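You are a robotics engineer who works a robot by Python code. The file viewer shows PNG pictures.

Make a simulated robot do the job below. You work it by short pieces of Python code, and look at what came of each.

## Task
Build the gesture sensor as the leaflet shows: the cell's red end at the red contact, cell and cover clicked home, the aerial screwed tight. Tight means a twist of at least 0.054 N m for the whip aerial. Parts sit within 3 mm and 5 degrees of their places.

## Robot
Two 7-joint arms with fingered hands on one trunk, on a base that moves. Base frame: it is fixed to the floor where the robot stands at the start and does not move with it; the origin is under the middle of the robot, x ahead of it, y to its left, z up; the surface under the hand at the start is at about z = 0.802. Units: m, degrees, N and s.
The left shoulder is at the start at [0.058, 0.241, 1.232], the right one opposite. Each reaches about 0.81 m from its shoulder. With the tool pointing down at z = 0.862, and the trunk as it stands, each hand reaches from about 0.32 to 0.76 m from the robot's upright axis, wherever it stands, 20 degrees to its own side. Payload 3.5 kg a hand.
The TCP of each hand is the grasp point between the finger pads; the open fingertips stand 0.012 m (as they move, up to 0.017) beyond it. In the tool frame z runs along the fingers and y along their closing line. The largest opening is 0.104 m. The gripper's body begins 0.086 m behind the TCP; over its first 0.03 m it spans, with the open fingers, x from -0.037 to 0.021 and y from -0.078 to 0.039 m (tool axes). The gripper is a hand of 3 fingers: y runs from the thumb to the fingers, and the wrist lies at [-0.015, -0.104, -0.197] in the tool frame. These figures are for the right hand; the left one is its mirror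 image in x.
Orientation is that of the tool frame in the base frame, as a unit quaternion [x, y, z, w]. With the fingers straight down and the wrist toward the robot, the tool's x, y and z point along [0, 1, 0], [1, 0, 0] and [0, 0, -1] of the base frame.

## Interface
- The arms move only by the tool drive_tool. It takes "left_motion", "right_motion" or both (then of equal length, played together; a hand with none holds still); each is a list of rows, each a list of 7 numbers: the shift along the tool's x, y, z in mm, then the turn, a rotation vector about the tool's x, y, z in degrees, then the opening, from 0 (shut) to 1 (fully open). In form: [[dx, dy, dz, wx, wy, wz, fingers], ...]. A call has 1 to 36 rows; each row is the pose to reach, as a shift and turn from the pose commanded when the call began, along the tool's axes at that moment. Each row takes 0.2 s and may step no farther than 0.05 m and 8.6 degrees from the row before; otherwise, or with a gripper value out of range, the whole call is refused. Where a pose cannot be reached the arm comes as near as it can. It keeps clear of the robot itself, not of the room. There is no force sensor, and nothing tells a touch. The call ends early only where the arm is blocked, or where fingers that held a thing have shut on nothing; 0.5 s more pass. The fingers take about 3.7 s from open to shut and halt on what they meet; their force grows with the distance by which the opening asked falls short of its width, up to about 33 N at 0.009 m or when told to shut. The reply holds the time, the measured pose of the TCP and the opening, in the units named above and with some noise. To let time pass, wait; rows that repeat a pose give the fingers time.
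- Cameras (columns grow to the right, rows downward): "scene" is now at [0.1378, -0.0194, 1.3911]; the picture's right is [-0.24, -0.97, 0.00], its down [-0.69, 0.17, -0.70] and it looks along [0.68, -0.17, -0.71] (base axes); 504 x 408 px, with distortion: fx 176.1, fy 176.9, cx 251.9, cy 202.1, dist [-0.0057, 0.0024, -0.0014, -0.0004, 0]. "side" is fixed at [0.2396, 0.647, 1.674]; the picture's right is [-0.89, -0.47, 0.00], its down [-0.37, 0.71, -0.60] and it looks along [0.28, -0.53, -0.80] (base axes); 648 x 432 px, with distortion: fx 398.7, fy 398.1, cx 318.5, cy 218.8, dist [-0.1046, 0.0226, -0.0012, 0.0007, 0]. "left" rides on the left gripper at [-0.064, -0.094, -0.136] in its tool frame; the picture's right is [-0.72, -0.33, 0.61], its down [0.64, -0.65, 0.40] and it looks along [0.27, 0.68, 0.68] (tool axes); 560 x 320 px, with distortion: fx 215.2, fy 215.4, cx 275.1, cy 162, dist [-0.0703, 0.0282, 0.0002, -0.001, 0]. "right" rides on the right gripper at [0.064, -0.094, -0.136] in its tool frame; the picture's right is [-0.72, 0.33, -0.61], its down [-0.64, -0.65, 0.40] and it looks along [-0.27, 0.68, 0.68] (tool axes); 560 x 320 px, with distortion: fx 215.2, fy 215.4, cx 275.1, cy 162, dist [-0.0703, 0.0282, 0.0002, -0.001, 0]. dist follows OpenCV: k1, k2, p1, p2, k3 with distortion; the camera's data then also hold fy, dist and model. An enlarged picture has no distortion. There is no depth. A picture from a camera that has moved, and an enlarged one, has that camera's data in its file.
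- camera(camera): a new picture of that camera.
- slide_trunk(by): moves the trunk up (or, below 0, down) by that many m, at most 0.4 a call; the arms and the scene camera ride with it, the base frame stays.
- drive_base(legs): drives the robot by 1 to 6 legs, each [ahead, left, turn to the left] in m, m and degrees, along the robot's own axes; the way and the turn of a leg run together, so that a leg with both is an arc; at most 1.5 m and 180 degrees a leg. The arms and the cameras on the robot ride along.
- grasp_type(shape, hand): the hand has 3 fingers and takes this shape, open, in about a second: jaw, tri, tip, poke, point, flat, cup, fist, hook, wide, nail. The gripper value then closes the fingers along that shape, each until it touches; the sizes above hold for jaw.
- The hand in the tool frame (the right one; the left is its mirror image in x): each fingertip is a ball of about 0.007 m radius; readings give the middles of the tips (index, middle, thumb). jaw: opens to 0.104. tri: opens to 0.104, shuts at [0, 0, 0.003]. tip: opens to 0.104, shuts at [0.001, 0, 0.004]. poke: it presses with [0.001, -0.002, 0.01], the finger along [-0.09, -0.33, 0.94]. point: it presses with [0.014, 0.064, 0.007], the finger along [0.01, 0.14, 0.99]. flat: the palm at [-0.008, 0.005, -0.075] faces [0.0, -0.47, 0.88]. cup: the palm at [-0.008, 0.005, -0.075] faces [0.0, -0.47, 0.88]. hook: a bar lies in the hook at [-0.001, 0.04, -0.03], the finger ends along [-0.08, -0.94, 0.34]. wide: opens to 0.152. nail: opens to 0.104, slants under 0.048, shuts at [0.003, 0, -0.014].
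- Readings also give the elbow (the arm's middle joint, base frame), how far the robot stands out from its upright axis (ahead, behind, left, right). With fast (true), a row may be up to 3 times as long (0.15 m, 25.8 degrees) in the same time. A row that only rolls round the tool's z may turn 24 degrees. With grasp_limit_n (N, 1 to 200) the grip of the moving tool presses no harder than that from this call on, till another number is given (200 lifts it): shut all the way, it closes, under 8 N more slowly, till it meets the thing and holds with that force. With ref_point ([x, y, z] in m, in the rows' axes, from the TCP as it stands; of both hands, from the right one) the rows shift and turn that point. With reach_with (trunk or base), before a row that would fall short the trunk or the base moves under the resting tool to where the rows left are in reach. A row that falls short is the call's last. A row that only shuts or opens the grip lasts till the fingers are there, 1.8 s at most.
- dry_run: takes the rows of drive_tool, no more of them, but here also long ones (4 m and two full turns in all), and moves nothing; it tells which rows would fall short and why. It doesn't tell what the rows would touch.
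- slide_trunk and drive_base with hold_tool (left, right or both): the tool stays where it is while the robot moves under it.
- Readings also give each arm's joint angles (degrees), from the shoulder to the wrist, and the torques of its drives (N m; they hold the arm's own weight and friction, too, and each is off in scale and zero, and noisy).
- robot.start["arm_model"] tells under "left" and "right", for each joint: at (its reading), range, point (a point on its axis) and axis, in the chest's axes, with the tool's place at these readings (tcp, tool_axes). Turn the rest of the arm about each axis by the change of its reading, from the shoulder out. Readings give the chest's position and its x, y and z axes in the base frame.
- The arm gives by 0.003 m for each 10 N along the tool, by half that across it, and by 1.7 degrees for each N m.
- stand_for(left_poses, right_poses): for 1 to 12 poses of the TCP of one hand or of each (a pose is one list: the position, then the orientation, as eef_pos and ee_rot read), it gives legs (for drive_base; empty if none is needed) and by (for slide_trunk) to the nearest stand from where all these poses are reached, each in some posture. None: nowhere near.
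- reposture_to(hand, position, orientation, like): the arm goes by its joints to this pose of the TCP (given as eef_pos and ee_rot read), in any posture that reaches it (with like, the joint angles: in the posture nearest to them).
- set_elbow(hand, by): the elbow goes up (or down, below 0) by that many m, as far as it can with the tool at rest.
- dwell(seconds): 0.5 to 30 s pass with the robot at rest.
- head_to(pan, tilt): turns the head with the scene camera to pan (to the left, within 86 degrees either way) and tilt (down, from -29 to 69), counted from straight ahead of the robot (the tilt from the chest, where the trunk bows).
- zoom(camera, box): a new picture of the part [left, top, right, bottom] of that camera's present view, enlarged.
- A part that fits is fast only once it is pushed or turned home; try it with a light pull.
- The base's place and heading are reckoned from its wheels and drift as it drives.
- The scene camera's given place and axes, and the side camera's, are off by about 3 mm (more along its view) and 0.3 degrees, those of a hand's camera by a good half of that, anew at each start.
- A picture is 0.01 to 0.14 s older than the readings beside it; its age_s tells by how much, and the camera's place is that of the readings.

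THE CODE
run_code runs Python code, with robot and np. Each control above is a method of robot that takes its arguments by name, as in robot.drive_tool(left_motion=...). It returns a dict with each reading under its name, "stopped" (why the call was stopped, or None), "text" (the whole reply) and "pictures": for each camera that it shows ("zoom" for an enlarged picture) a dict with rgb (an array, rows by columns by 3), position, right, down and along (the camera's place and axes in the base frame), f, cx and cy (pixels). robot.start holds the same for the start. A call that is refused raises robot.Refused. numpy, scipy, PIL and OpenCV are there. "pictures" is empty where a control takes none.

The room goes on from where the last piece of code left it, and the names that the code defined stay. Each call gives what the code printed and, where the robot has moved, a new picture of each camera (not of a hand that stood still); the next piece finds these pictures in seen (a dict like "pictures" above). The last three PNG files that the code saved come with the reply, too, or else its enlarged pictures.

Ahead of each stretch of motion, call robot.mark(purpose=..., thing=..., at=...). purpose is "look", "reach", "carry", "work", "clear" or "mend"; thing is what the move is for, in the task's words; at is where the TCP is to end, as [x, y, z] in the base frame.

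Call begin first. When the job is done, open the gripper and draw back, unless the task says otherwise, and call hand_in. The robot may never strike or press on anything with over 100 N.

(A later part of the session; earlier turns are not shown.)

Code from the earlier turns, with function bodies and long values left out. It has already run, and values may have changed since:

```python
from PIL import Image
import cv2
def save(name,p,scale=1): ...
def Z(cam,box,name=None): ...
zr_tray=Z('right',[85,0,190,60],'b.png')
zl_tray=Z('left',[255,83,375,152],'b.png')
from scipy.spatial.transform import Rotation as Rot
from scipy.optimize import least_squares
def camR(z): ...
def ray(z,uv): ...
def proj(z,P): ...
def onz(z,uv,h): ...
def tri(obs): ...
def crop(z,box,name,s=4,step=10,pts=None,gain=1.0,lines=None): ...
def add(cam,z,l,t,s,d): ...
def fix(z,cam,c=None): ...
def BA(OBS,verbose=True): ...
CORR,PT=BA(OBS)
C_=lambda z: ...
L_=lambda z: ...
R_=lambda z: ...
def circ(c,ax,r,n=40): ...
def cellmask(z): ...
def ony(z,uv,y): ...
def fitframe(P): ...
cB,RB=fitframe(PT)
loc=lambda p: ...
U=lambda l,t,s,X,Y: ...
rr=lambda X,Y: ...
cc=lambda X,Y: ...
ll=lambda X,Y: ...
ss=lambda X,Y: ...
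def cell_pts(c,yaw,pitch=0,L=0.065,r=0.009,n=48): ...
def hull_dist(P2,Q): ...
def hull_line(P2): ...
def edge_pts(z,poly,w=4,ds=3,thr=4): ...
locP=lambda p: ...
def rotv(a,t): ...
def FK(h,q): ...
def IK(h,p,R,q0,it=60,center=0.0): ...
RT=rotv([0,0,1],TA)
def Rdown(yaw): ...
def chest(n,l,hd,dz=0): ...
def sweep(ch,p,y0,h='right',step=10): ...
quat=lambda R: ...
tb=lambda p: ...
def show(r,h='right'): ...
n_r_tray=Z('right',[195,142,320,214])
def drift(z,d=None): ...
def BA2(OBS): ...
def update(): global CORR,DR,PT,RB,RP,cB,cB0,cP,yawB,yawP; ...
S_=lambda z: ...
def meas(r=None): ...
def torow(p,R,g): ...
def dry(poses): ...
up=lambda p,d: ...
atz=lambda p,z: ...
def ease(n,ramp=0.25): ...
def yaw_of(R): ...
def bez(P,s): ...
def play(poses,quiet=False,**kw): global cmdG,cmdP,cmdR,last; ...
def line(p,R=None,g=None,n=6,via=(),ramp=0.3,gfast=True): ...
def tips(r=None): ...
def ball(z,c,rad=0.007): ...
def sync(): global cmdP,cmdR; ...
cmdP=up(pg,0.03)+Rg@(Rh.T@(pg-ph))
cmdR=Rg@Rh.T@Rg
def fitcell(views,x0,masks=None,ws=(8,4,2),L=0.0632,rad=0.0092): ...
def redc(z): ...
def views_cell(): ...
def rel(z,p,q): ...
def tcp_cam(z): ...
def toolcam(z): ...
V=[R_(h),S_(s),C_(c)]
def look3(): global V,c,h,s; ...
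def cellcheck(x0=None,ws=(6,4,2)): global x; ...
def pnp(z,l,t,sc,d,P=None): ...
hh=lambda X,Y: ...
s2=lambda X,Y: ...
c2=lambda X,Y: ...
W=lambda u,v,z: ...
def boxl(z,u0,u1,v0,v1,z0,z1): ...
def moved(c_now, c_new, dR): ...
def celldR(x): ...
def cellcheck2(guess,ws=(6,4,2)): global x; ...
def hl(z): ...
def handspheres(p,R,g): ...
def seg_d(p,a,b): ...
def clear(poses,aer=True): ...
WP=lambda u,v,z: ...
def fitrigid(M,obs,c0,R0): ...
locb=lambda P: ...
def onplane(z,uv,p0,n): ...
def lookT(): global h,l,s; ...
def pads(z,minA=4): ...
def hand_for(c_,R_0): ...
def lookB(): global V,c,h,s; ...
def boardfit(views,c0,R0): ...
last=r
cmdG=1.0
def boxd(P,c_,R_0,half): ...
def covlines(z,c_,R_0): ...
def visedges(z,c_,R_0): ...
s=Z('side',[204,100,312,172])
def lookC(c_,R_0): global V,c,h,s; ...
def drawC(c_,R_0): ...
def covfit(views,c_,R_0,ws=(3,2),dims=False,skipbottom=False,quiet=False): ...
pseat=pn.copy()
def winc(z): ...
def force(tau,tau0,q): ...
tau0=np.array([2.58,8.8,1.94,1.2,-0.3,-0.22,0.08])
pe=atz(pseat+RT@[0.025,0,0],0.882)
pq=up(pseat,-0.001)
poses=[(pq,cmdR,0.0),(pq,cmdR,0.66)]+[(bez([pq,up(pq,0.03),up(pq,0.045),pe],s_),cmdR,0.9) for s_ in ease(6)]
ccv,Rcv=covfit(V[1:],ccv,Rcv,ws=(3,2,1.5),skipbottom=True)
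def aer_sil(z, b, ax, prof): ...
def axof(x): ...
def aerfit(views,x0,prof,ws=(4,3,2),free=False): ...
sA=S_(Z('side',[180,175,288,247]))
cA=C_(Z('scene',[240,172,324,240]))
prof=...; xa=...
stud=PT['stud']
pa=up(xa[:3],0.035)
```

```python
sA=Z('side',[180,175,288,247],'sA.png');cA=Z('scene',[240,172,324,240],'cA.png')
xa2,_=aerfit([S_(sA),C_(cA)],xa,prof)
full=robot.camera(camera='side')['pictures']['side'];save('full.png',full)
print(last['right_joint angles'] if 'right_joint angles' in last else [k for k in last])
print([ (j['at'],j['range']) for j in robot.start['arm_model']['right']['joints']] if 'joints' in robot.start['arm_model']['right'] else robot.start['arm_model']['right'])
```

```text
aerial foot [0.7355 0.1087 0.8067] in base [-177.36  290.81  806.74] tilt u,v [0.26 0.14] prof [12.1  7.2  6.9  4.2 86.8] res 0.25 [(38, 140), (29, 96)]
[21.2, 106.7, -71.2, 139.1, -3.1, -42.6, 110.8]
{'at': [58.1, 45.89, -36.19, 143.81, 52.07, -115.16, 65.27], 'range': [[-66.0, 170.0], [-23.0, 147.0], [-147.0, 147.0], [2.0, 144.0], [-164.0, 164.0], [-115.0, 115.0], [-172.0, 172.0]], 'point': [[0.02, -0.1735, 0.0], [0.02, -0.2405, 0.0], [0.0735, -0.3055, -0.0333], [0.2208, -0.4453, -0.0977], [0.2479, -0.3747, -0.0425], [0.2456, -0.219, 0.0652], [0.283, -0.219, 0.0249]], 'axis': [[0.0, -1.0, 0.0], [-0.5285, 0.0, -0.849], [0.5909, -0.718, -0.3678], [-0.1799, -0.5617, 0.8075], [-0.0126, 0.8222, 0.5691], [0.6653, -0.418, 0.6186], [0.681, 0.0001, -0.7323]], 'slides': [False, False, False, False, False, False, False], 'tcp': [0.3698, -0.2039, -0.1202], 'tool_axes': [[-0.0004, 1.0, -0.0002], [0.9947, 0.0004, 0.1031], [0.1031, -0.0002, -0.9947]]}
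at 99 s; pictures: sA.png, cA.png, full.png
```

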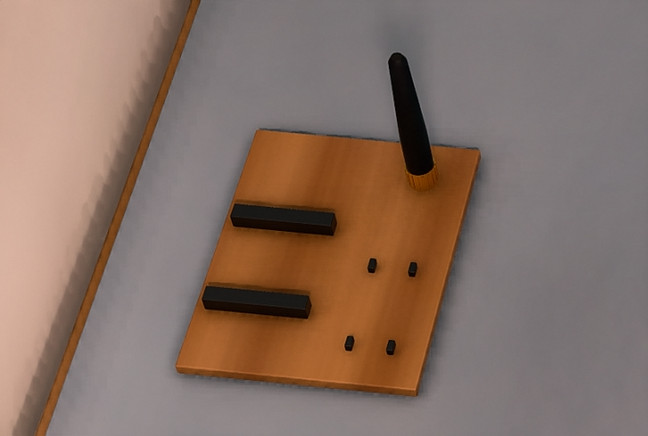

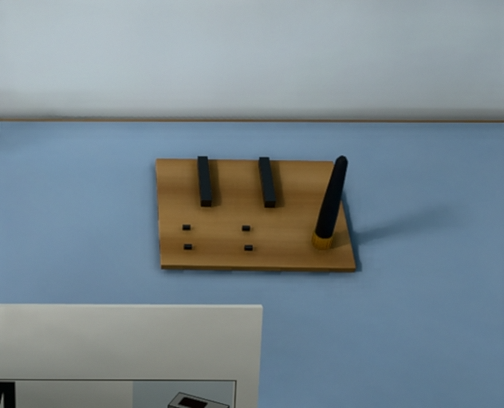

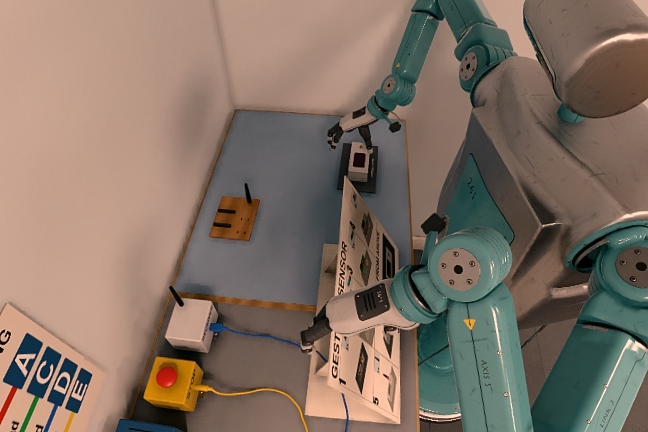

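```python
foot=(xa[:3]+xa2[:3])/2
nest=np.array([-0.0025,0.001,0])
def tcp_for(axis_pt,yaw,bias=(0.0012,0.0005,0)): return np.array(axis_pt)-Rdown(yaw)@nest+bias
YG=85
pa=tcp_for(up(foot,0.035),YG)
seq=[(atz(pa,0.93),Rdown(YG)),(pa,Rdown(YG)),(atz(pa,0.92),Rdown(YG+10)),(atz((pa+stud)/2,0.93),Rdown(150)),(atz(stud,0.905),Rdown(195))]
def dry_long(seq):
    # rows with accumulated roll, so that turns over 180 deg can be written
    rows=[]
    y0=yaw_of(cmdR)
    for p,yaw in seq:
        d=cmdR.T@(np.array(p)-cmdP)*1000
        rows.append([*map(float,d),0,0,float(-(yaw-y0)),cmdG])
    r=robot.dry_run(right_motion=rows);print(r['text']);return r
for ymax in (200,230,260,290):
    seq=[(atz(pa,0.93),YG),(pa,YG),(atz(pa,0.92),YG+10),(atz((pa+stud)/2,0.93),(YG+ymax)/2),(atz(stud,0.905),ymax),(atz(stud,0.888),ymax)]+[(atz(stud,0.886),y) for y in range(ymax-20,-100,-20)]
    print(ymax,[(i+1,s_[1]) for i,s_ in enumerate(seq)])
    d=dry_long(seq)
```

```text
200 [(1, 85), (2, 85), (3, 95), (4, 142.5), (5, 200), (6, 200), (7, 180), (8, 160), (9, 140), (10, 120), (11, 100), (12, 80), (13, 60), (14, 40), (15, 20), (16, 0), (17, -20), (18, -40), (19, -60), (20, -80)]
right hand would fall short: row 17, 18, 19, 20 (row 17: joint 2, 4, 5 at its end (1 is at the shoulder); short by 0.001 m and 13.0 degrees; another posture of the arm reaches the last pose; with reach_with the robot looks for a place from which the rows are in reach)
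right fingertips at the last pose, as now bent (base frame): [[0.553, -0.257, 0.882], [0.537, -0.26, 0.882], [0.529, -0.151, 0.883]]
230 [(1, 85), (2, 85), (3, 95), (4, 157.5), (5, 230), (6, 230), (7, 210), (8, 190), (9, 170), (10, 150), (11, 130), (12, 110), (13, 90), (14, 70), (15, 50), (16, 30), (17, 10), (18, -10), (19, -30), (20, -50), (21, -70), (22, -90)]
right hand would fall short: row 18, 19, 20, 21, 22 (row 18: joint 2, 4, 5 at its end (1 is at the shoulder); short by 0.001 m and 3.0 degrees; another posture of the arm reaches the last pose; with reach_with the robot looks for a place from which the rows are in reach)
right fingertips at the last pose, as now bent (base frame): [[0.544, -0.259, 0.882], [0.527, -0.259, 0.881], [0.538, -0.15, 0.883]]
260 [(1, 85), (2, 85), (3, 95), (4, 172.5), (5, 260), (6, 260), (7, 240), (8, 220), (9, 200), (10, 180), (11, 160), (12, 140), (13, 120), (14, 100), (15, 80), (16, 60), (17, 40), (18, 20), (19, 0), (20, -20), (21, -40), (22, -60), (23, -80)]
right hand would fall short: row 5, 6, 20, 21 (row 5: joint 7 at its end (1 is at the shoulder); short by 0.015 m and 8.0 degrees; another posture of the arm reaches the last pose; with reach_with the robot looks for a place from which the rows are in reach)
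right fingertips at the last pose, as now bent (base frame): [[0.553, -0.257, 0.882], [0.537, -0.26, 0.882], [0.529, -0.151, 0.883]]
290 [(1, 85), (2, 85), (3, 95), (4, 187.5), (5, 290), (6, 290), (7, 270), (8, 250), (9, 230), (10, 210), (11, 190), (12, 170), (13, 150), (14, 130), (15, 110), (16, 90), (17, 70), (18, 50), (19, 30), (20, 10), (21, -10), (22, -30), (23, -50), (24, -70), (25, -90)]
right hand would fall short: row 5, 6, 7, 8, 22 (row 5: joint 7 at its end (1 is at the shoulder); short by 0.065 m and 36.0 degrees; another posture of the arm reaches the last pose; with reach_with the robot looks for a place from which the rows are in reach)
right fingertips at the last pose, as now bent (base frame): [[0.544, -0.259, 0.882], [0.527, -0.259, 0.881], [0.538, -0.15, 0.883]]
at 99 s; pictures: scene, side
```

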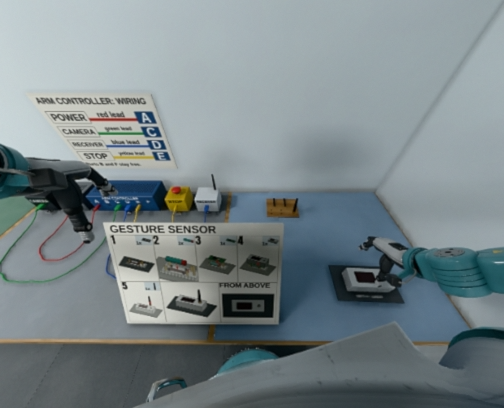

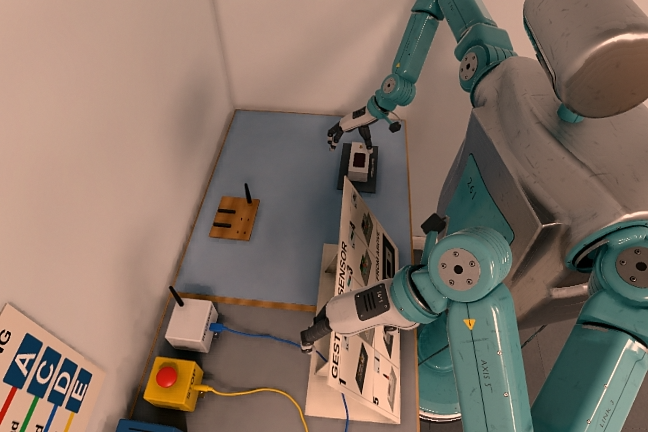

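```python
l5=Z('scene',[115,280,175,328],'l5.png');l6=Z('scene',[160,262,284,335],'l6.png')
path=line(atz(pa,0.925),Rdown(YG),0.4,n=14,via=[up(cmdP,0.07),atz(pa,0.99)],ramp=0.3)
pp=np.array([cmdP]+[q[0] for q in path]);print(pp.round(3),np.linalg.norm(np.diff(pp,axis=0),axis=1).max());clear(path)
```

```text
[[ 0.551 -0.155  0.882]
 [ 0.551 -0.155  0.886]
 [ 0.553 -0.152  0.895]
 [ 0.561 -0.142  0.909]
 [ 0.575 -0.121  0.924]
 [ 0.595 -0.092  0.937]
 [ 0.618 -0.059  0.947]
 [ 0.643 -0.023  0.954]
 [ 0.667  0.012  0.958]
 [ 0.691  0.045  0.958]
 [ 0.71   0.074  0.954]
 [ 0.725  0.095  0.946]
 [ 0.732  0.105  0.936]
 [ 0.734  0.108  0.928]
 [ 0.734  0.108  0.925]] 0.04398691747054505
{'aer': np.float64(0.024), 'leaf': np.float64(0.162), 'back': np.float64(0.104), 'right': np.float64(0.19)}
at 99 s; pictures: l5.png, l6.png
```

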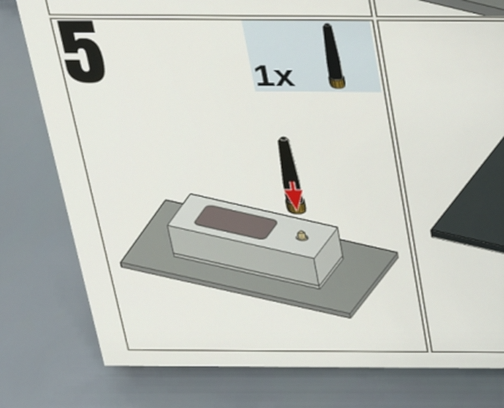

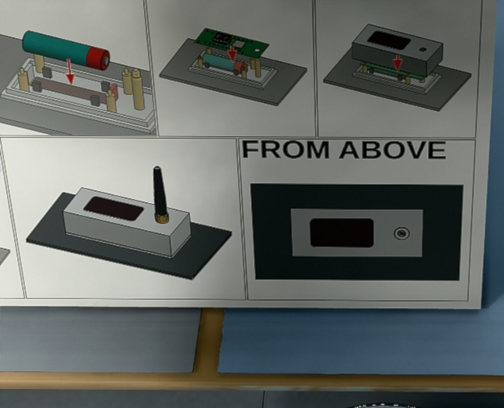

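```python
def arcpath(P,yaw1,g,n,ramp=0.3,yaw_end=0.8):
    # Bezier path taken at an even, eased pace; the turn is finished at yaw_end of the way
    ss=np.linspace(0,1,400);B=np.array([bez(P,s_) for s_ in ss]);L=np.r_[0,np.cumsum(np.linalg.norm(np.diff(B,axis=0),axis=1))]
    y0=yaw_of(cmdR);out=[]
    m=int(round(n*yaw_end));ey=np.r_[ease(m,0.25),np.ones(n-m)]
    for e,f_ in zip(ease(n,ramp),ey):
        out.append((bez(P,np.interp(e*L[-1],L,ss)),Rdown(y0+(yaw1-y0)*f_),g))
    return out
P=[cmdP,up(cmdP,0.07),atz((cmdP+pa)/2,0.99),atz(pa,0.99),atz(pa,0.96),atz(pa,0.93),atz(pa,0.90),pa]
path=arcpath(P,YG,0.4,20,ramp=0.45,yaw_end=0.6)
pp=np.array([cmdP]+[q[0] for q in path]);print(pp.round(4),np.linalg.norm(np.diff(pp,axis=0),axis=1).max(),np.diff([yaw_of(q[1]) for q in path]).max());clear(path[:13])
d=dry(path)
```

```text
[[ 0.5511 -0.1553  0.882 ]
 [ 0.5512 -0.1552  0.8849]
 [ 0.5522 -0.1538  0.8934]
 [ 0.556  -0.1484  0.9058]
 [ 0.5636 -0.1373  0.9195]
 [ 0.5749 -0.1211  0.9324]
 [ 0.5892 -0.1006  0.9438]
 [ 0.6056 -0.0769  0.9533]
 [ 0.6235 -0.0511  0.9609]
 [ 0.6423 -0.0241  0.9664]
 [ 0.6613  0.0033  0.9695]
 [ 0.6804  0.0308  0.9698]
 [ 0.6993  0.0581  0.9664]
 [ 0.7168  0.0834  0.9568]
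 [ 0.7294  0.1015  0.9367]
 [ 0.7336  0.1075  0.9104]
 [ 0.7342  0.1084  0.8868]
 [ 0.7343  0.1085  0.8676]
 [ 0.7343  0.1085  0.8534]
 [ 0.7343  0.1085  0.8448]
 [ 0.7343  0.1085  0.8419]] 0.03348327157317857 6.594527835404172
{'aer': np.float64(0.044), 'leaf': np.float64(0.201), 'back': np.float64(0.13), 'right': np.float64(0.176)}
every row is in reach
right fingertips at the last pose, as now bent (base frame): [[0.732, 0.163, 0.837], [0.749, 0.161, 0.837], [0.729, 0.053, 0.838]]
at 99 s; pictures: scene, side
```

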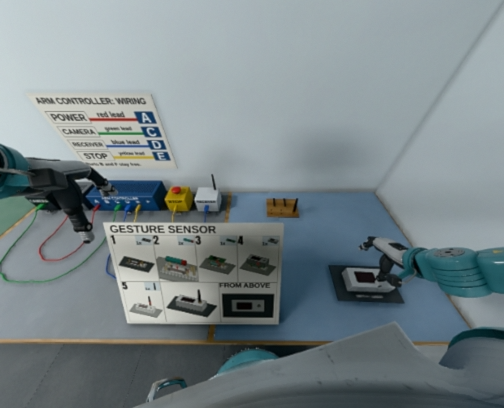

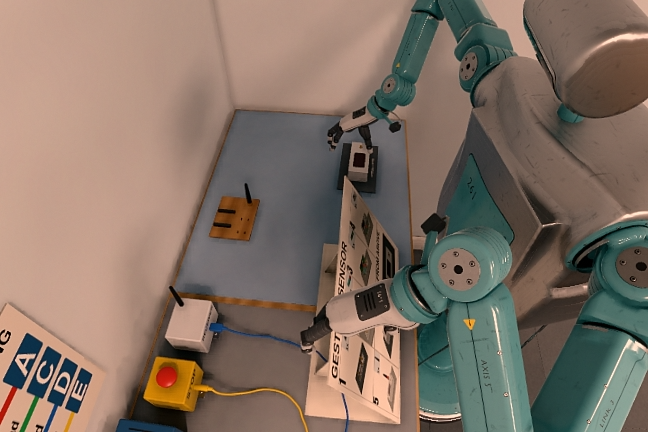

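```python
robot.mark(purpose='reach',thing='whip aerial',at=[float(v) for v in pa])
path=[(p,R,0.36) for p,R,g in path]
r=play(path)
h=Z('right',[150,60,420,290],'h.png');sA=Z('side',[180,165,300,245],'sA.png');cA=Z('scene',[250,162,334,230],'cA.png')
print(tips().round(4),foot)
```

```text
stopped None t 104.9
  right_eef_pos [0.7338, 0.1066, 0.8397]
  right_ee_rot [0.043, 0.999, 0.0, -0.002]
  right_width 0.0369
  right_fingertips [[0.0052, 0.0252, 0.0034], [-0.0115, 0.0254, 0.0042], [0.0002, -0.0273, 0.0024]]
  right_joint angles [49.2, 35.3, -32.7, 58.3, 75.1, -64.3, -52.4]
  right_joint torques [14.43, 3.56, 3.39, 3.01, 0.49, 0.39, 0.01]
  chest position [0.108, 0.0464, 1.2341]
  robot x, y, heading [0.0765, 0.0189, 35.1]
  elbow(table) [ 0.421 -0.332  1.064]
  err mm [-0.5 -1.9 -2.2] deg [0.01 0.23 0.07] w 0.0369 stopped None
  * right joints allow a turn about the tool's z of [150.0, -20.0]
[[0.7308 0.1322 0.8363]
 [0.7474 0.1309 0.8354]
 [0.7312 0.0794 0.8373]] [0.7356 0.1088 0.8069]
at 105 s; pictures: scene, right, side, h.png, sA.png, cA.png
```

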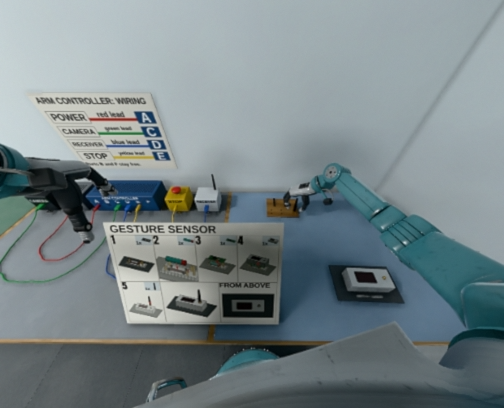

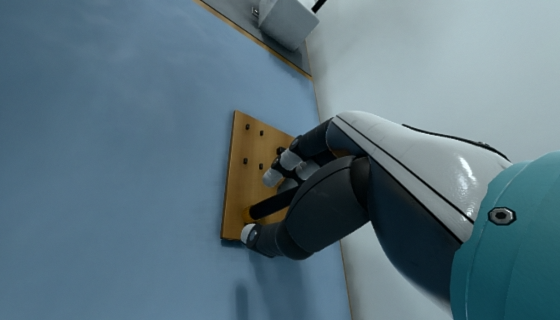

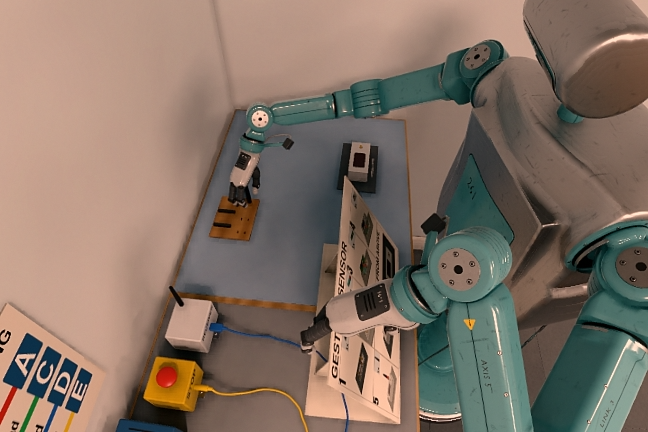

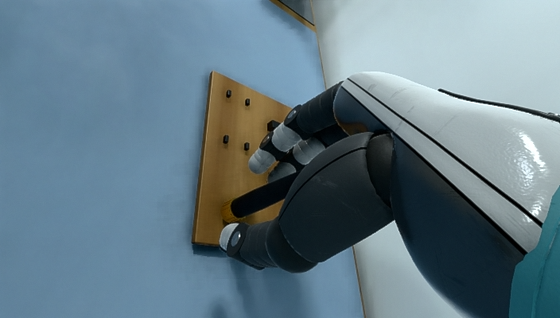

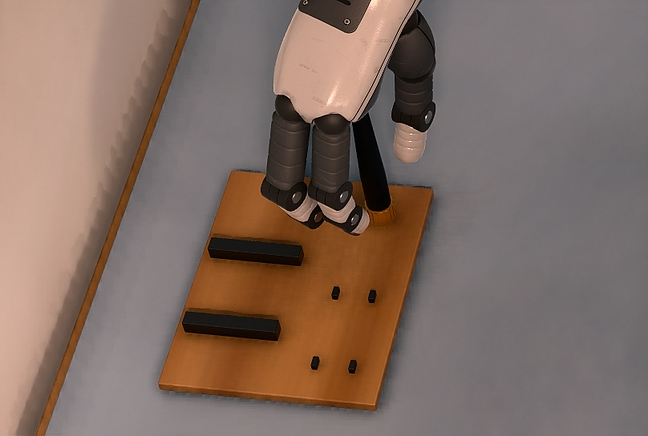

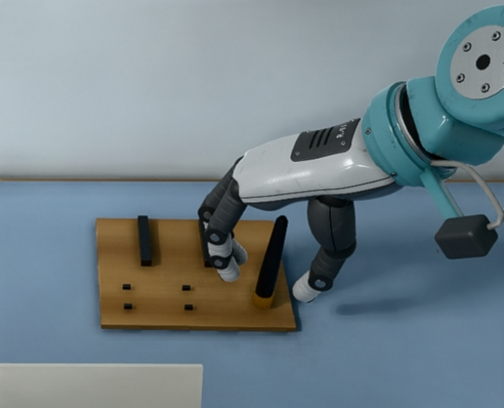

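```python
tl=np.array([[0.0057,0.0255,0.0035],[-0.0112,0.0255,0.004],[0.0,-0.0267,0.0025]])
T=cmdP+tl@cmdR.T
sA=Z('side',[190,165,298,237]);cA=Z('scene',[255,165,339,233]);h=Z('right',[200,140,350,260])
def ringl(z,p,r):
    d=p-np.array(z['position']);d/=np.linalg.norm(d);return hull_line(proj(z,circ(p,d,r)))
for z,nm in((S_(sA),'a.png'),(C_(cA),'b.png'),(R_(h),'c.png')):
    Ls=[ringl(z,t,0.007) for t in T]+[hull_line(q) for q in aer_sil(z,foot,np.array([0,0,1.]),prof)]
    A=np.vstack(Ls);l,t=A.min(0)-25;r_,b=A.max(0)+25
    print(nm,l,t,r_,b)
    crop(z,(int(max(l,0)),int(max(t,0)),int(min(r_,z['rgb'].shape[1])),int(min(b,z['rgb'].shape[0]))),nm,4,lines=Ls,gain=1.3)
print(((tcp_cam(h)[0]-cmdP)*1000).round(1))
```

```text
a.png 261.9931225210442 87.27827704972057 431.8514856201649 278.81654872894944
b.png 166.07264210014117 171.40124581954944 310.57141495413464 316.1191006617968
c.png 169.47950505229312 60.15365977918634 434.2871697853248 306.23756078017595
[-1.4  1.2 -2.1]
at 105 s; pictures: a.png, b.png, c.png
```

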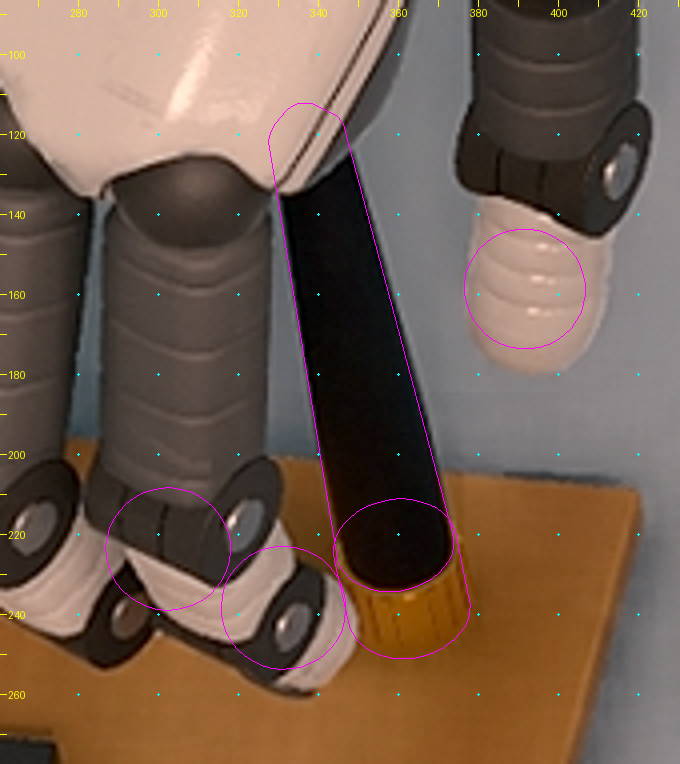

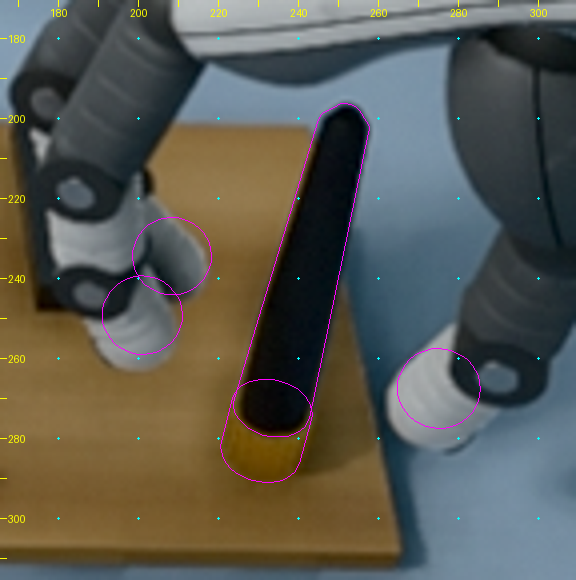

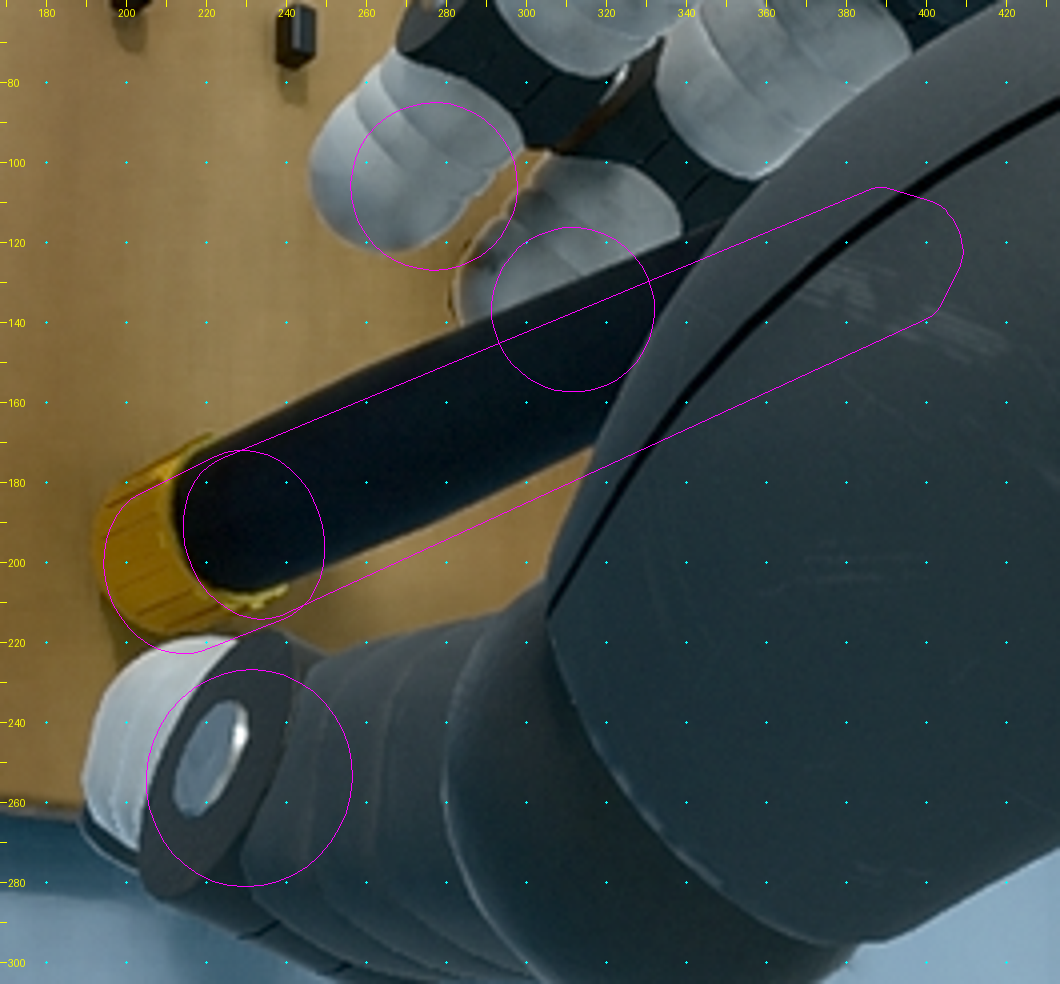

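```python
def tri2(obs):
    f=lambda p:np.concatenate([proj(z,np.array([p]))[0]-uv for z,uv in obs]);s_=least_squares(f,cmdP,x_scale=.001);return s_.x,s_.fun.round(1)
th,e1=tri2([(S_(sA),(393.5,164)),(C_(cA),(273,271.5))]);ix,e2=tri2([(S_(sA),(335,244)),(C_(cA),(199.5,253))])
print(e1,e2)
for nm,p in (('thumb',th),('index',ix),('aerial',atz(foot,th[2]))): print(nm,(cmdR.T@(p-cmdP)*1000).round(1))
```

```text
[ 0.1  0.3  0.3 -0.4] [-0.1 -0.1 -0.1  0.2]
thumb [  1.  -26.2   5.3]
index [ 7.5 25.8  5.9]
aerial [-1.3  0.4  5.3]
at 105 s; pictures: none, as the robot has not moved
```

```python
pg=cmdP+cmdR@np.array([-0.0003,-0.001,0])
robot.mark(purpose='reach',thing='whip aerial',at=[float(v) for v in pg])
r=play([(pg,cmdR,0.25),(pg,cmdR,0.0)],grasp_limit_n=12)
def lookA(sb,cb,x0,name='',fit=True):
    global sA,cA,h
    sA=Z('side',sb);cA=Z('scene',cb);h=Z('right',[200,140,350,260])
    x=aerfit([S_(sA),C_(cA)],x0,prof)[0] if fit else np.array(x0)
    for z,nm in ((S_(sA),'a.png'),(C_(cA),'b.png'),(R_(h),'c.png')):
        Ls=[hull_line(q) for q in aer_sil(z,x[:3],axof(x),prof)]
        A=np.vstack(Ls);l,t=A.min(0)-50;r_,b=A.max(0)+50
        crop(z,(int(max(l,0)),int(max(t,0)),int(min(r_,z['rgb'].shape[1])),int(min(b,z['rgb'].shape[0]))),nm,3,lines=Ls,gain=1.3)
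    return x
xg=lookA([190,165,298,237],[255,165,339,233],xa2)
```

```text
stopped None t 107.0
  right_eef_pos [0.7337, 0.1074, 0.8403]
  right_ee_rot [0.043, 0.999, 0.0, -0.002]
  right_width 0.0024
  right_fingertips [[0.0061, 0.0088, 0.0041], [-0.0108, 0.0085, 0.0046], [0.0, -0.0101, 0.0034]]
  right_joint angles [49.2, 35.4, -32.6, 58.3, 75.1, -64.4, -52.5]
  right_joint torques [14.4, 3.97, 3.45, 3.13, 0.48, 0.32, 0.03]
  chest position [0.108, 0.0464, 1.2341]
  robot x, y, heading [0.0765, 0.0188, 35.1]
  elbow(table) [ 0.422 -0.335  1.062]
  err mm [-0.8 -0.1 -1.6] deg [0.01 0.23 0.07] w 0.0024 stopped None
  * right joints allow a turn about the tool's z of [150.0, -20.0]
aerial foot [0.736  0.1083 0.8073] in base [-176.81  291.11  807.33] tilt u,v [-1.39  0.21] prof [12.1  7.2  6.9  4.2 86.8] res 0.4 [(22, 75), (24, 85)]
at 107 s; pictures: scene, right, side, a.png, b.png, c.png
```

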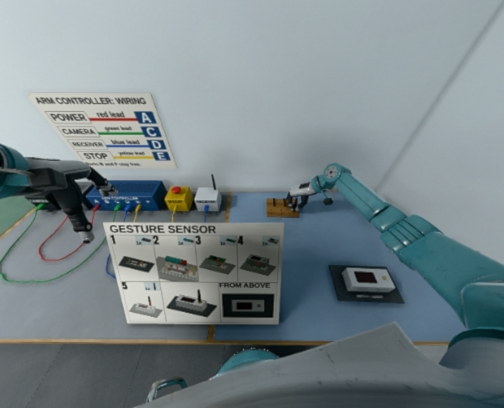

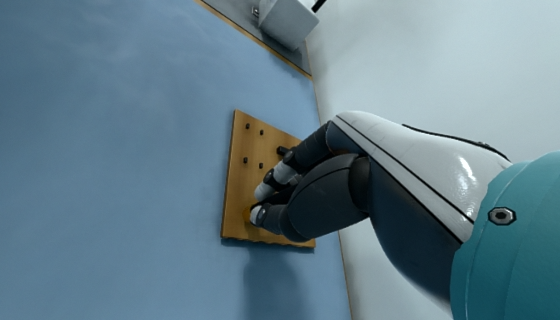

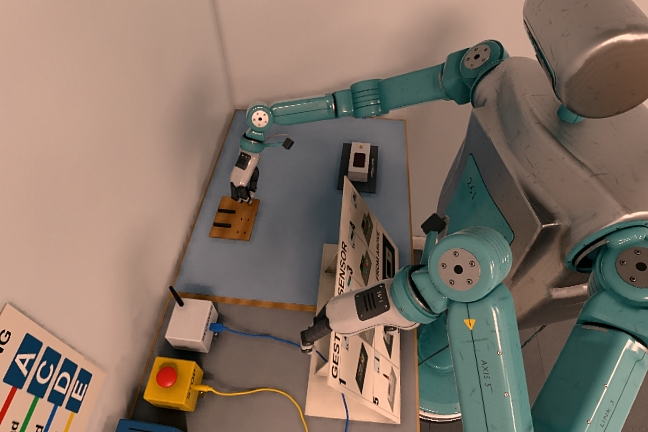

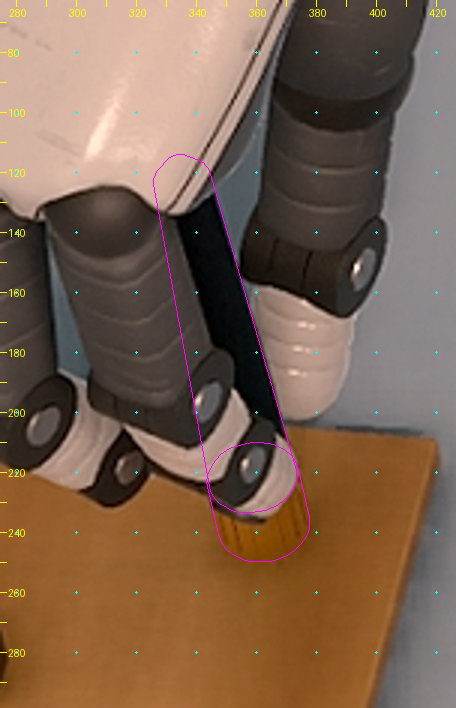

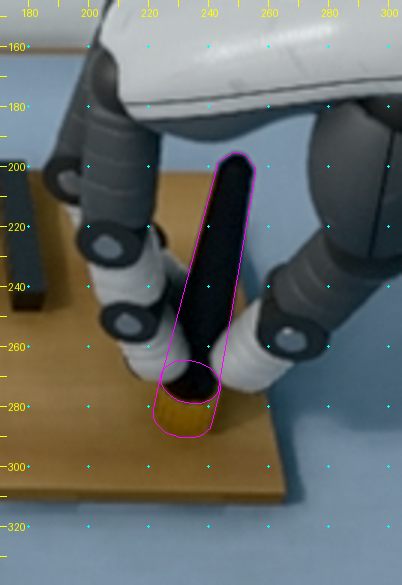

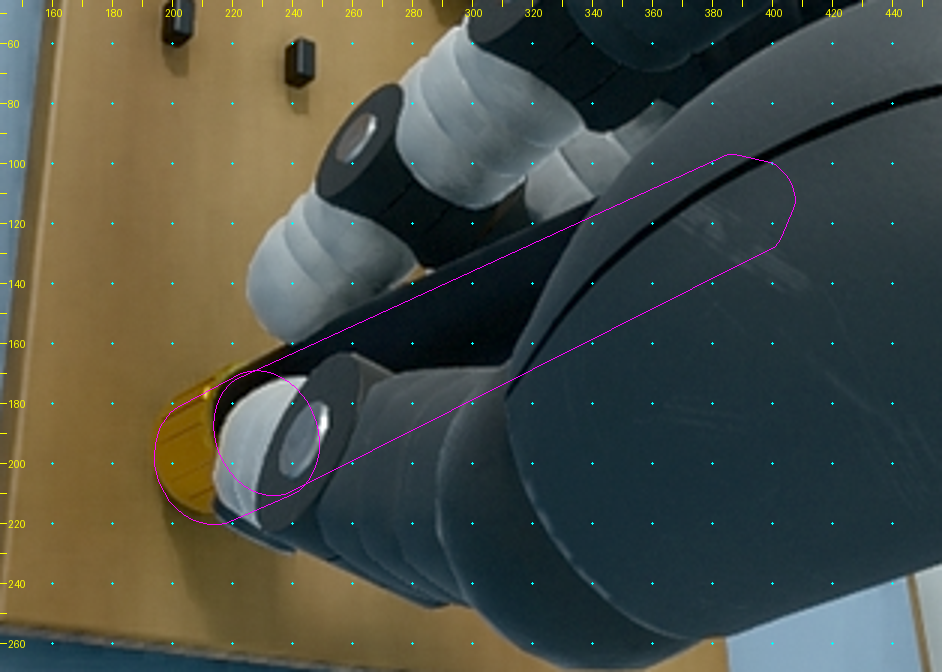

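```python
h_g=h;pg_=cmdP.copy();Rg_=cmdR.copy()
footT=cmdR.T@(xg[:3]-cmdP);axT=cmdR.T@axof(xg);print('foot in tool',(footT*1000).round(1),axT.round(3))
robot.mark(purpose='carry',thing='whip aerial',at=[float(v) for v in atz(stud,0.889)])
r=play(line(up(cmdP,0.025),n=4,ramp=0.5),quiet=True)
xl=lookA([190,160,298,232],[255,160,339,228],np.r_[up(xg[:3],0.025),xg[3:]])
print('foot in tool',(cmdR.T@(xl[:3]-cmdP)*1000).round(1),(cmdR.T@axof(xl)).round(3),last['right_fingertips'])
Image.fromarray(np.vstack([h_g['rgb'][90:250,170:370],h['rgb'][90:250,170:370]]).astype(np.uint8)).resize((800,1280),Image.BICUBIC).save('c.png')
```

```text
foot in tool [-1.5  1.  34.5] [ 0.007  0.024 -1.   ]
  err mm [-1.7 -0.8 -1.7] deg [0.01 0.23 0.07] w 0.0024 stopped None
aerial foot [0.7354 0.1076 0.8322] in base [-176.39  290.32  832.17] tilt u,v [-1.72  0.38] prof [12.1  7.2  6.9  4.2 86.8] res 0.26 [(51, 78), (30, 88)]
foot in tool [-0.9  0.3 34.7] [ 0.006  0.03  -1.   ] [[0.0062, 0.0082, 0.0039], [-0.0115, 0.0083, 0.0041], [0.0, -0.0101, 0.0034]]
at 108 s; pictures: scene, right, side, a.png, b.png, c.png
```

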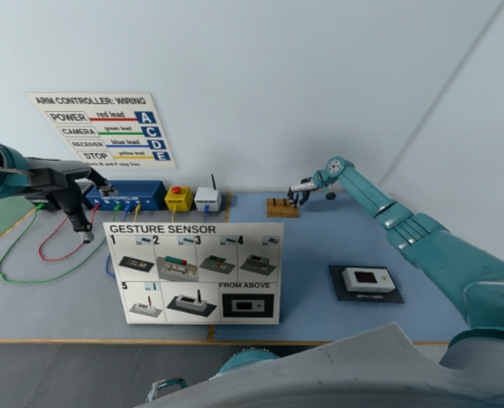

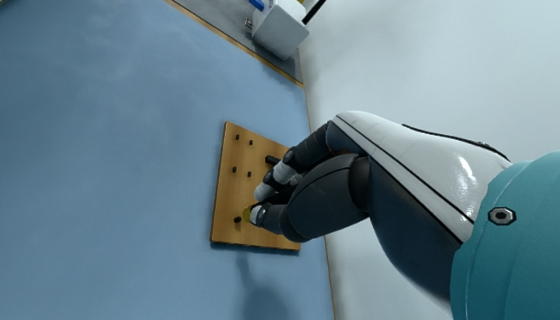

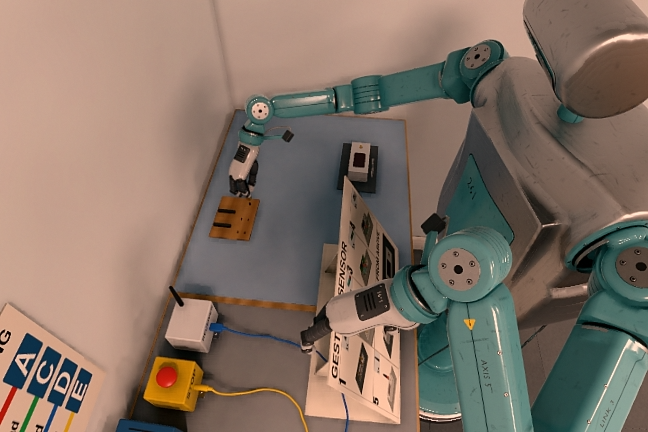

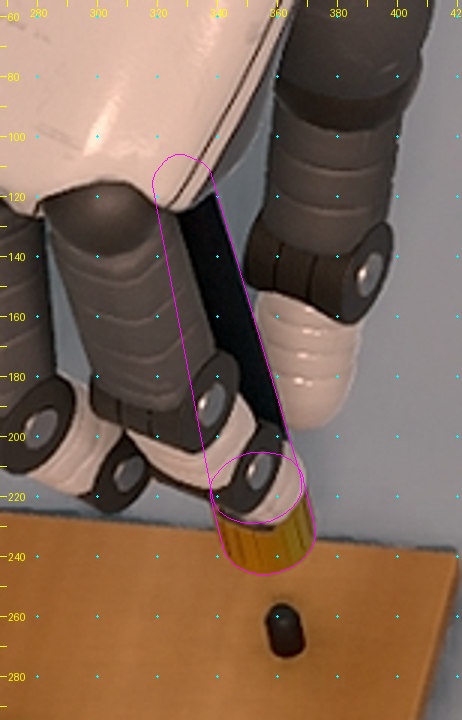

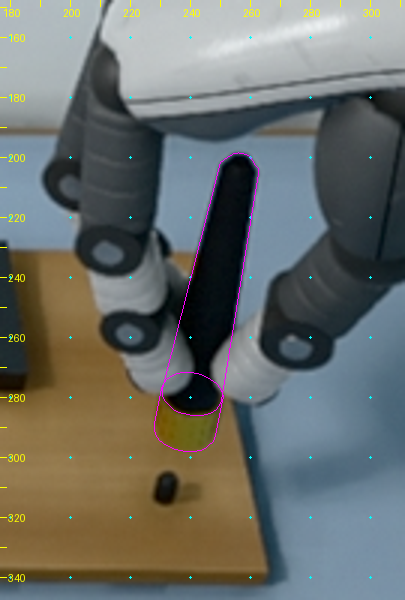

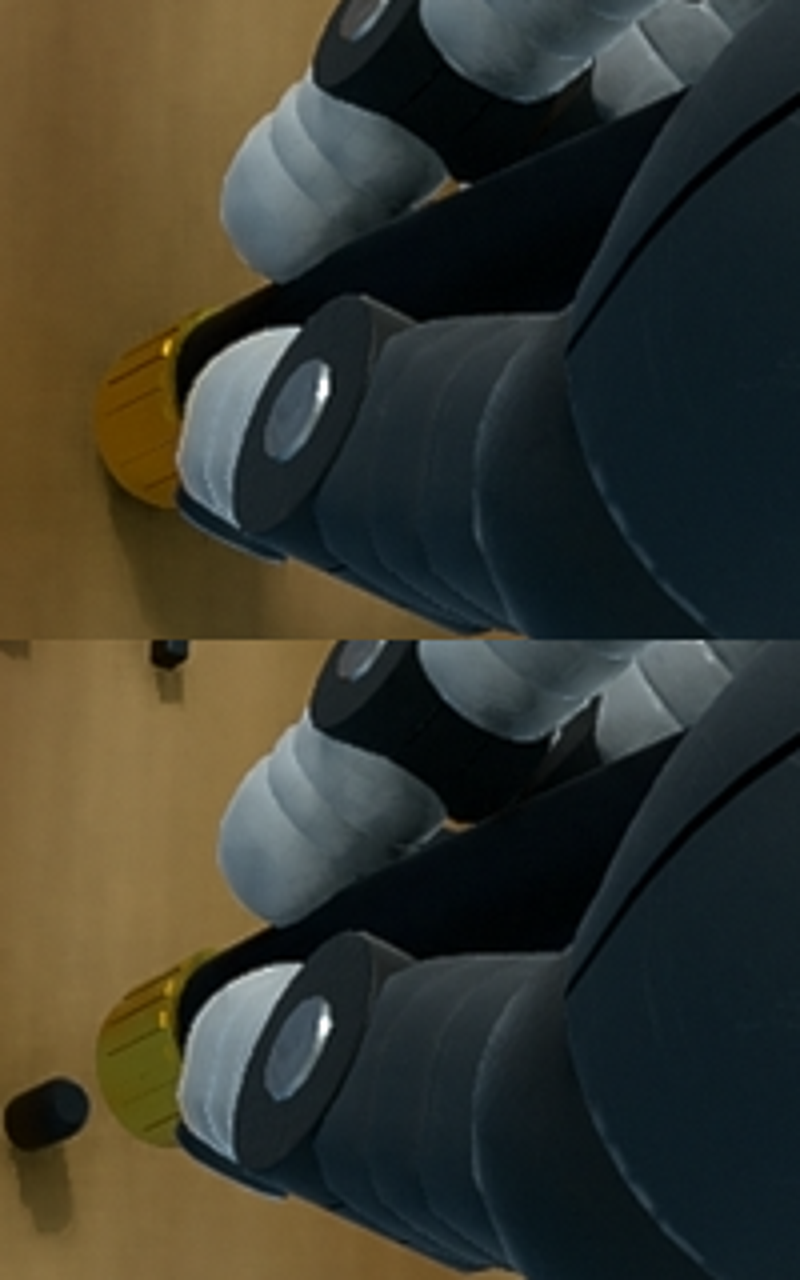

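```python
footT=cmdR.T@(xl[:3]-cmdP);axT=cmdR.T@axof(xl)
def align(a,b):
    v=np.cross(a,b);s_=np.linalg.norm(v);return np.eye(3) if s_<1e-9 else rotv(v/s_,np.arctan2(s_,a@b))
Rt=align(axT,np.array([0,0,-1.]))   # in tool axes
Y0=225
Rend=Rdown(Y0)@Rt;print(Rend@axT)
pend=up(stud,0.008)-Rend@footT
n=22
P=[cmdP,up(cmdP,0.05),atz((cmdP+pend)/2,0.935),atz(pend,0.94),atz(pend,0.925),pend]
ss=np.linspace(0,1,400);B=np.array([bez(P,s_) for s_ in ss]);L=np.r_[0,np.cumsum(np.linalg.norm(np.diff(B,axis=0),axis=1))]
rv=Rot.from_matrix(Rt).as_rotvec()
ep=ease(n,0.3);ep=1-(1-ep)**1.25
path=[(bez(P,np.interp(e*L[-1],L,ss)),Rdown(YG+(Y0-YG)*f_)@Rot.from_rotvec(rv*f_).as_matrix(),0.0) for e,f_ in zip(ep,ease(n,0.25))]
pp=np.array([cmdP]+[q[0] for q in path]);print(np.c_[pp[1:],[yaw_of(q[1]) for q in path]].round(3));clear(path);d=dry(path)
```

```text
[ 0. -0.  1.]
[[   0.734    0.107    0.87    86.105]
 [   0.732    0.103    0.879   89.331]
 [   0.725    0.093    0.889   94.417]
 [   0.715    0.076    0.898  100.951]
 [   0.703    0.056    0.906  108.402]
 [   0.689    0.034    0.912  116.168]
 [   0.675    0.012    0.917  123.934]
 [   0.661   -0.011    0.921  131.701]
 [   0.647   -0.033    0.924  139.467]
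 [   0.634   -0.054    0.926  147.233]
 [   0.621   -0.076    0.928  154.999]
 [   0.608   -0.096    0.929  162.765]
 [   0.596   -0.116    0.929  170.53 ]
 [   0.584   -0.135    0.929  178.296]
 [   0.573   -0.153    0.928 -173.938]
 [   0.562   -0.17     0.927 -166.172]
 [   0.552   -0.186    0.923 -158.406]
 [   0.545   -0.198    0.917 -150.955]
 [   0.541   -0.204    0.909 -144.422]
 [   0.541   -0.205    0.901 -139.337]
 [   0.541   -0.205    0.898 -136.111]
 [   0.541   -0.205    0.897 -135.006]]
{'aer': np.float64(-0.009), 'leaf': np.float64(0.199), 'back': np.float64(0.109), 'right': np.float64(0.138)}
every row is in reach
right fingertips at the last pose, as now bent (base frame): [[0.538, -0.215, 0.893], [0.526, -0.203, 0.893], [0.546, -0.198, 0.893]]
at 108 s; pictures: scene, side
```

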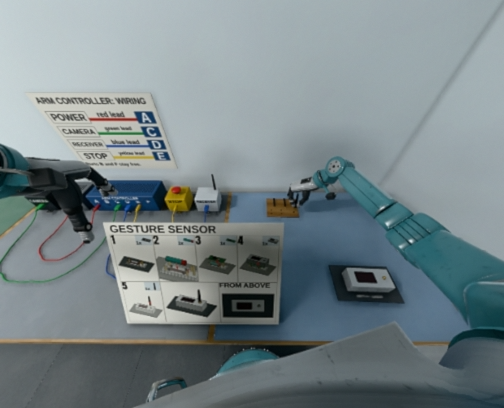

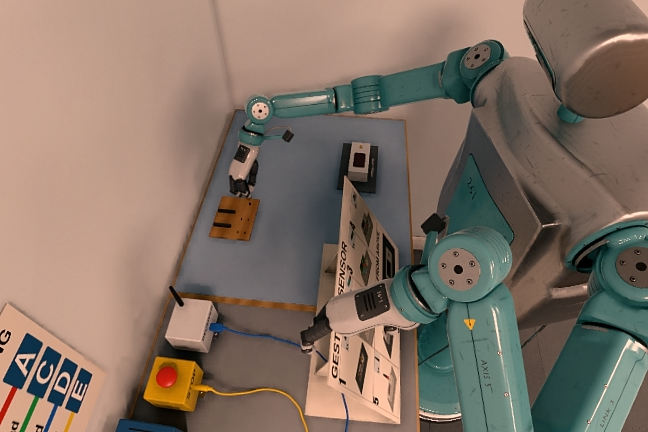

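```python
SB,CB=[305,106,413,178],[335,232,419,300]
s_pre=Z('side',SB);c_pre=Z('scene',CB)
r=play(path)
xs=lookA(SB,CB,np.r_[cmdP+cmdR@footT,0,0])
print('stud',loc(stud))
```

```text
stopped None t 113.1
  right_eef_pos [0.5399, -0.2047, 0.8966]
  right_ee_rot [0.924, -0.381, -0.003, 0.015]
  right_width 0.0018
  right_fingertips [[0.0067, 0.0077, 0.0039], [-0.0115, 0.0083, 0.0041], [0.0, -0.0101, 0.0034]]
  right_joint angles [30.6, 79.5, -45.7, 112.2, 86.5, -111.3, -158.1]
  right_joint torques [6.01, 8.74, 4.19, 0.86, 0.2, -0.49, 0.01]
  chest position [0.108, 0.0465, 1.2339]
  robot x, y, heading [0.0765, 0.0189, 35.1]
  elbow(table) [ 0.316 -0.496  1.173]
  err mm [-0.6  0.2 -0.3] deg [0.03 0.02 0.18] w 0.0018 stopped None
  * right joints allow a turn about the tool's z of [210.0, -20.0]
aerial foot [ 0.5362 -0.2038  0.8654] in base [ 49.34  -2.47 865.39] tilt u,v [-0.96 -0.54] prof [12.1  7.2  6.9  4.2 86.8] res 0.36 [(46, 125), (47, 121)]
stud [ 51.785   -0.2425 854.2775]
at 113 s; pictures: scene, right, side, a.png, b.png, c.png
```

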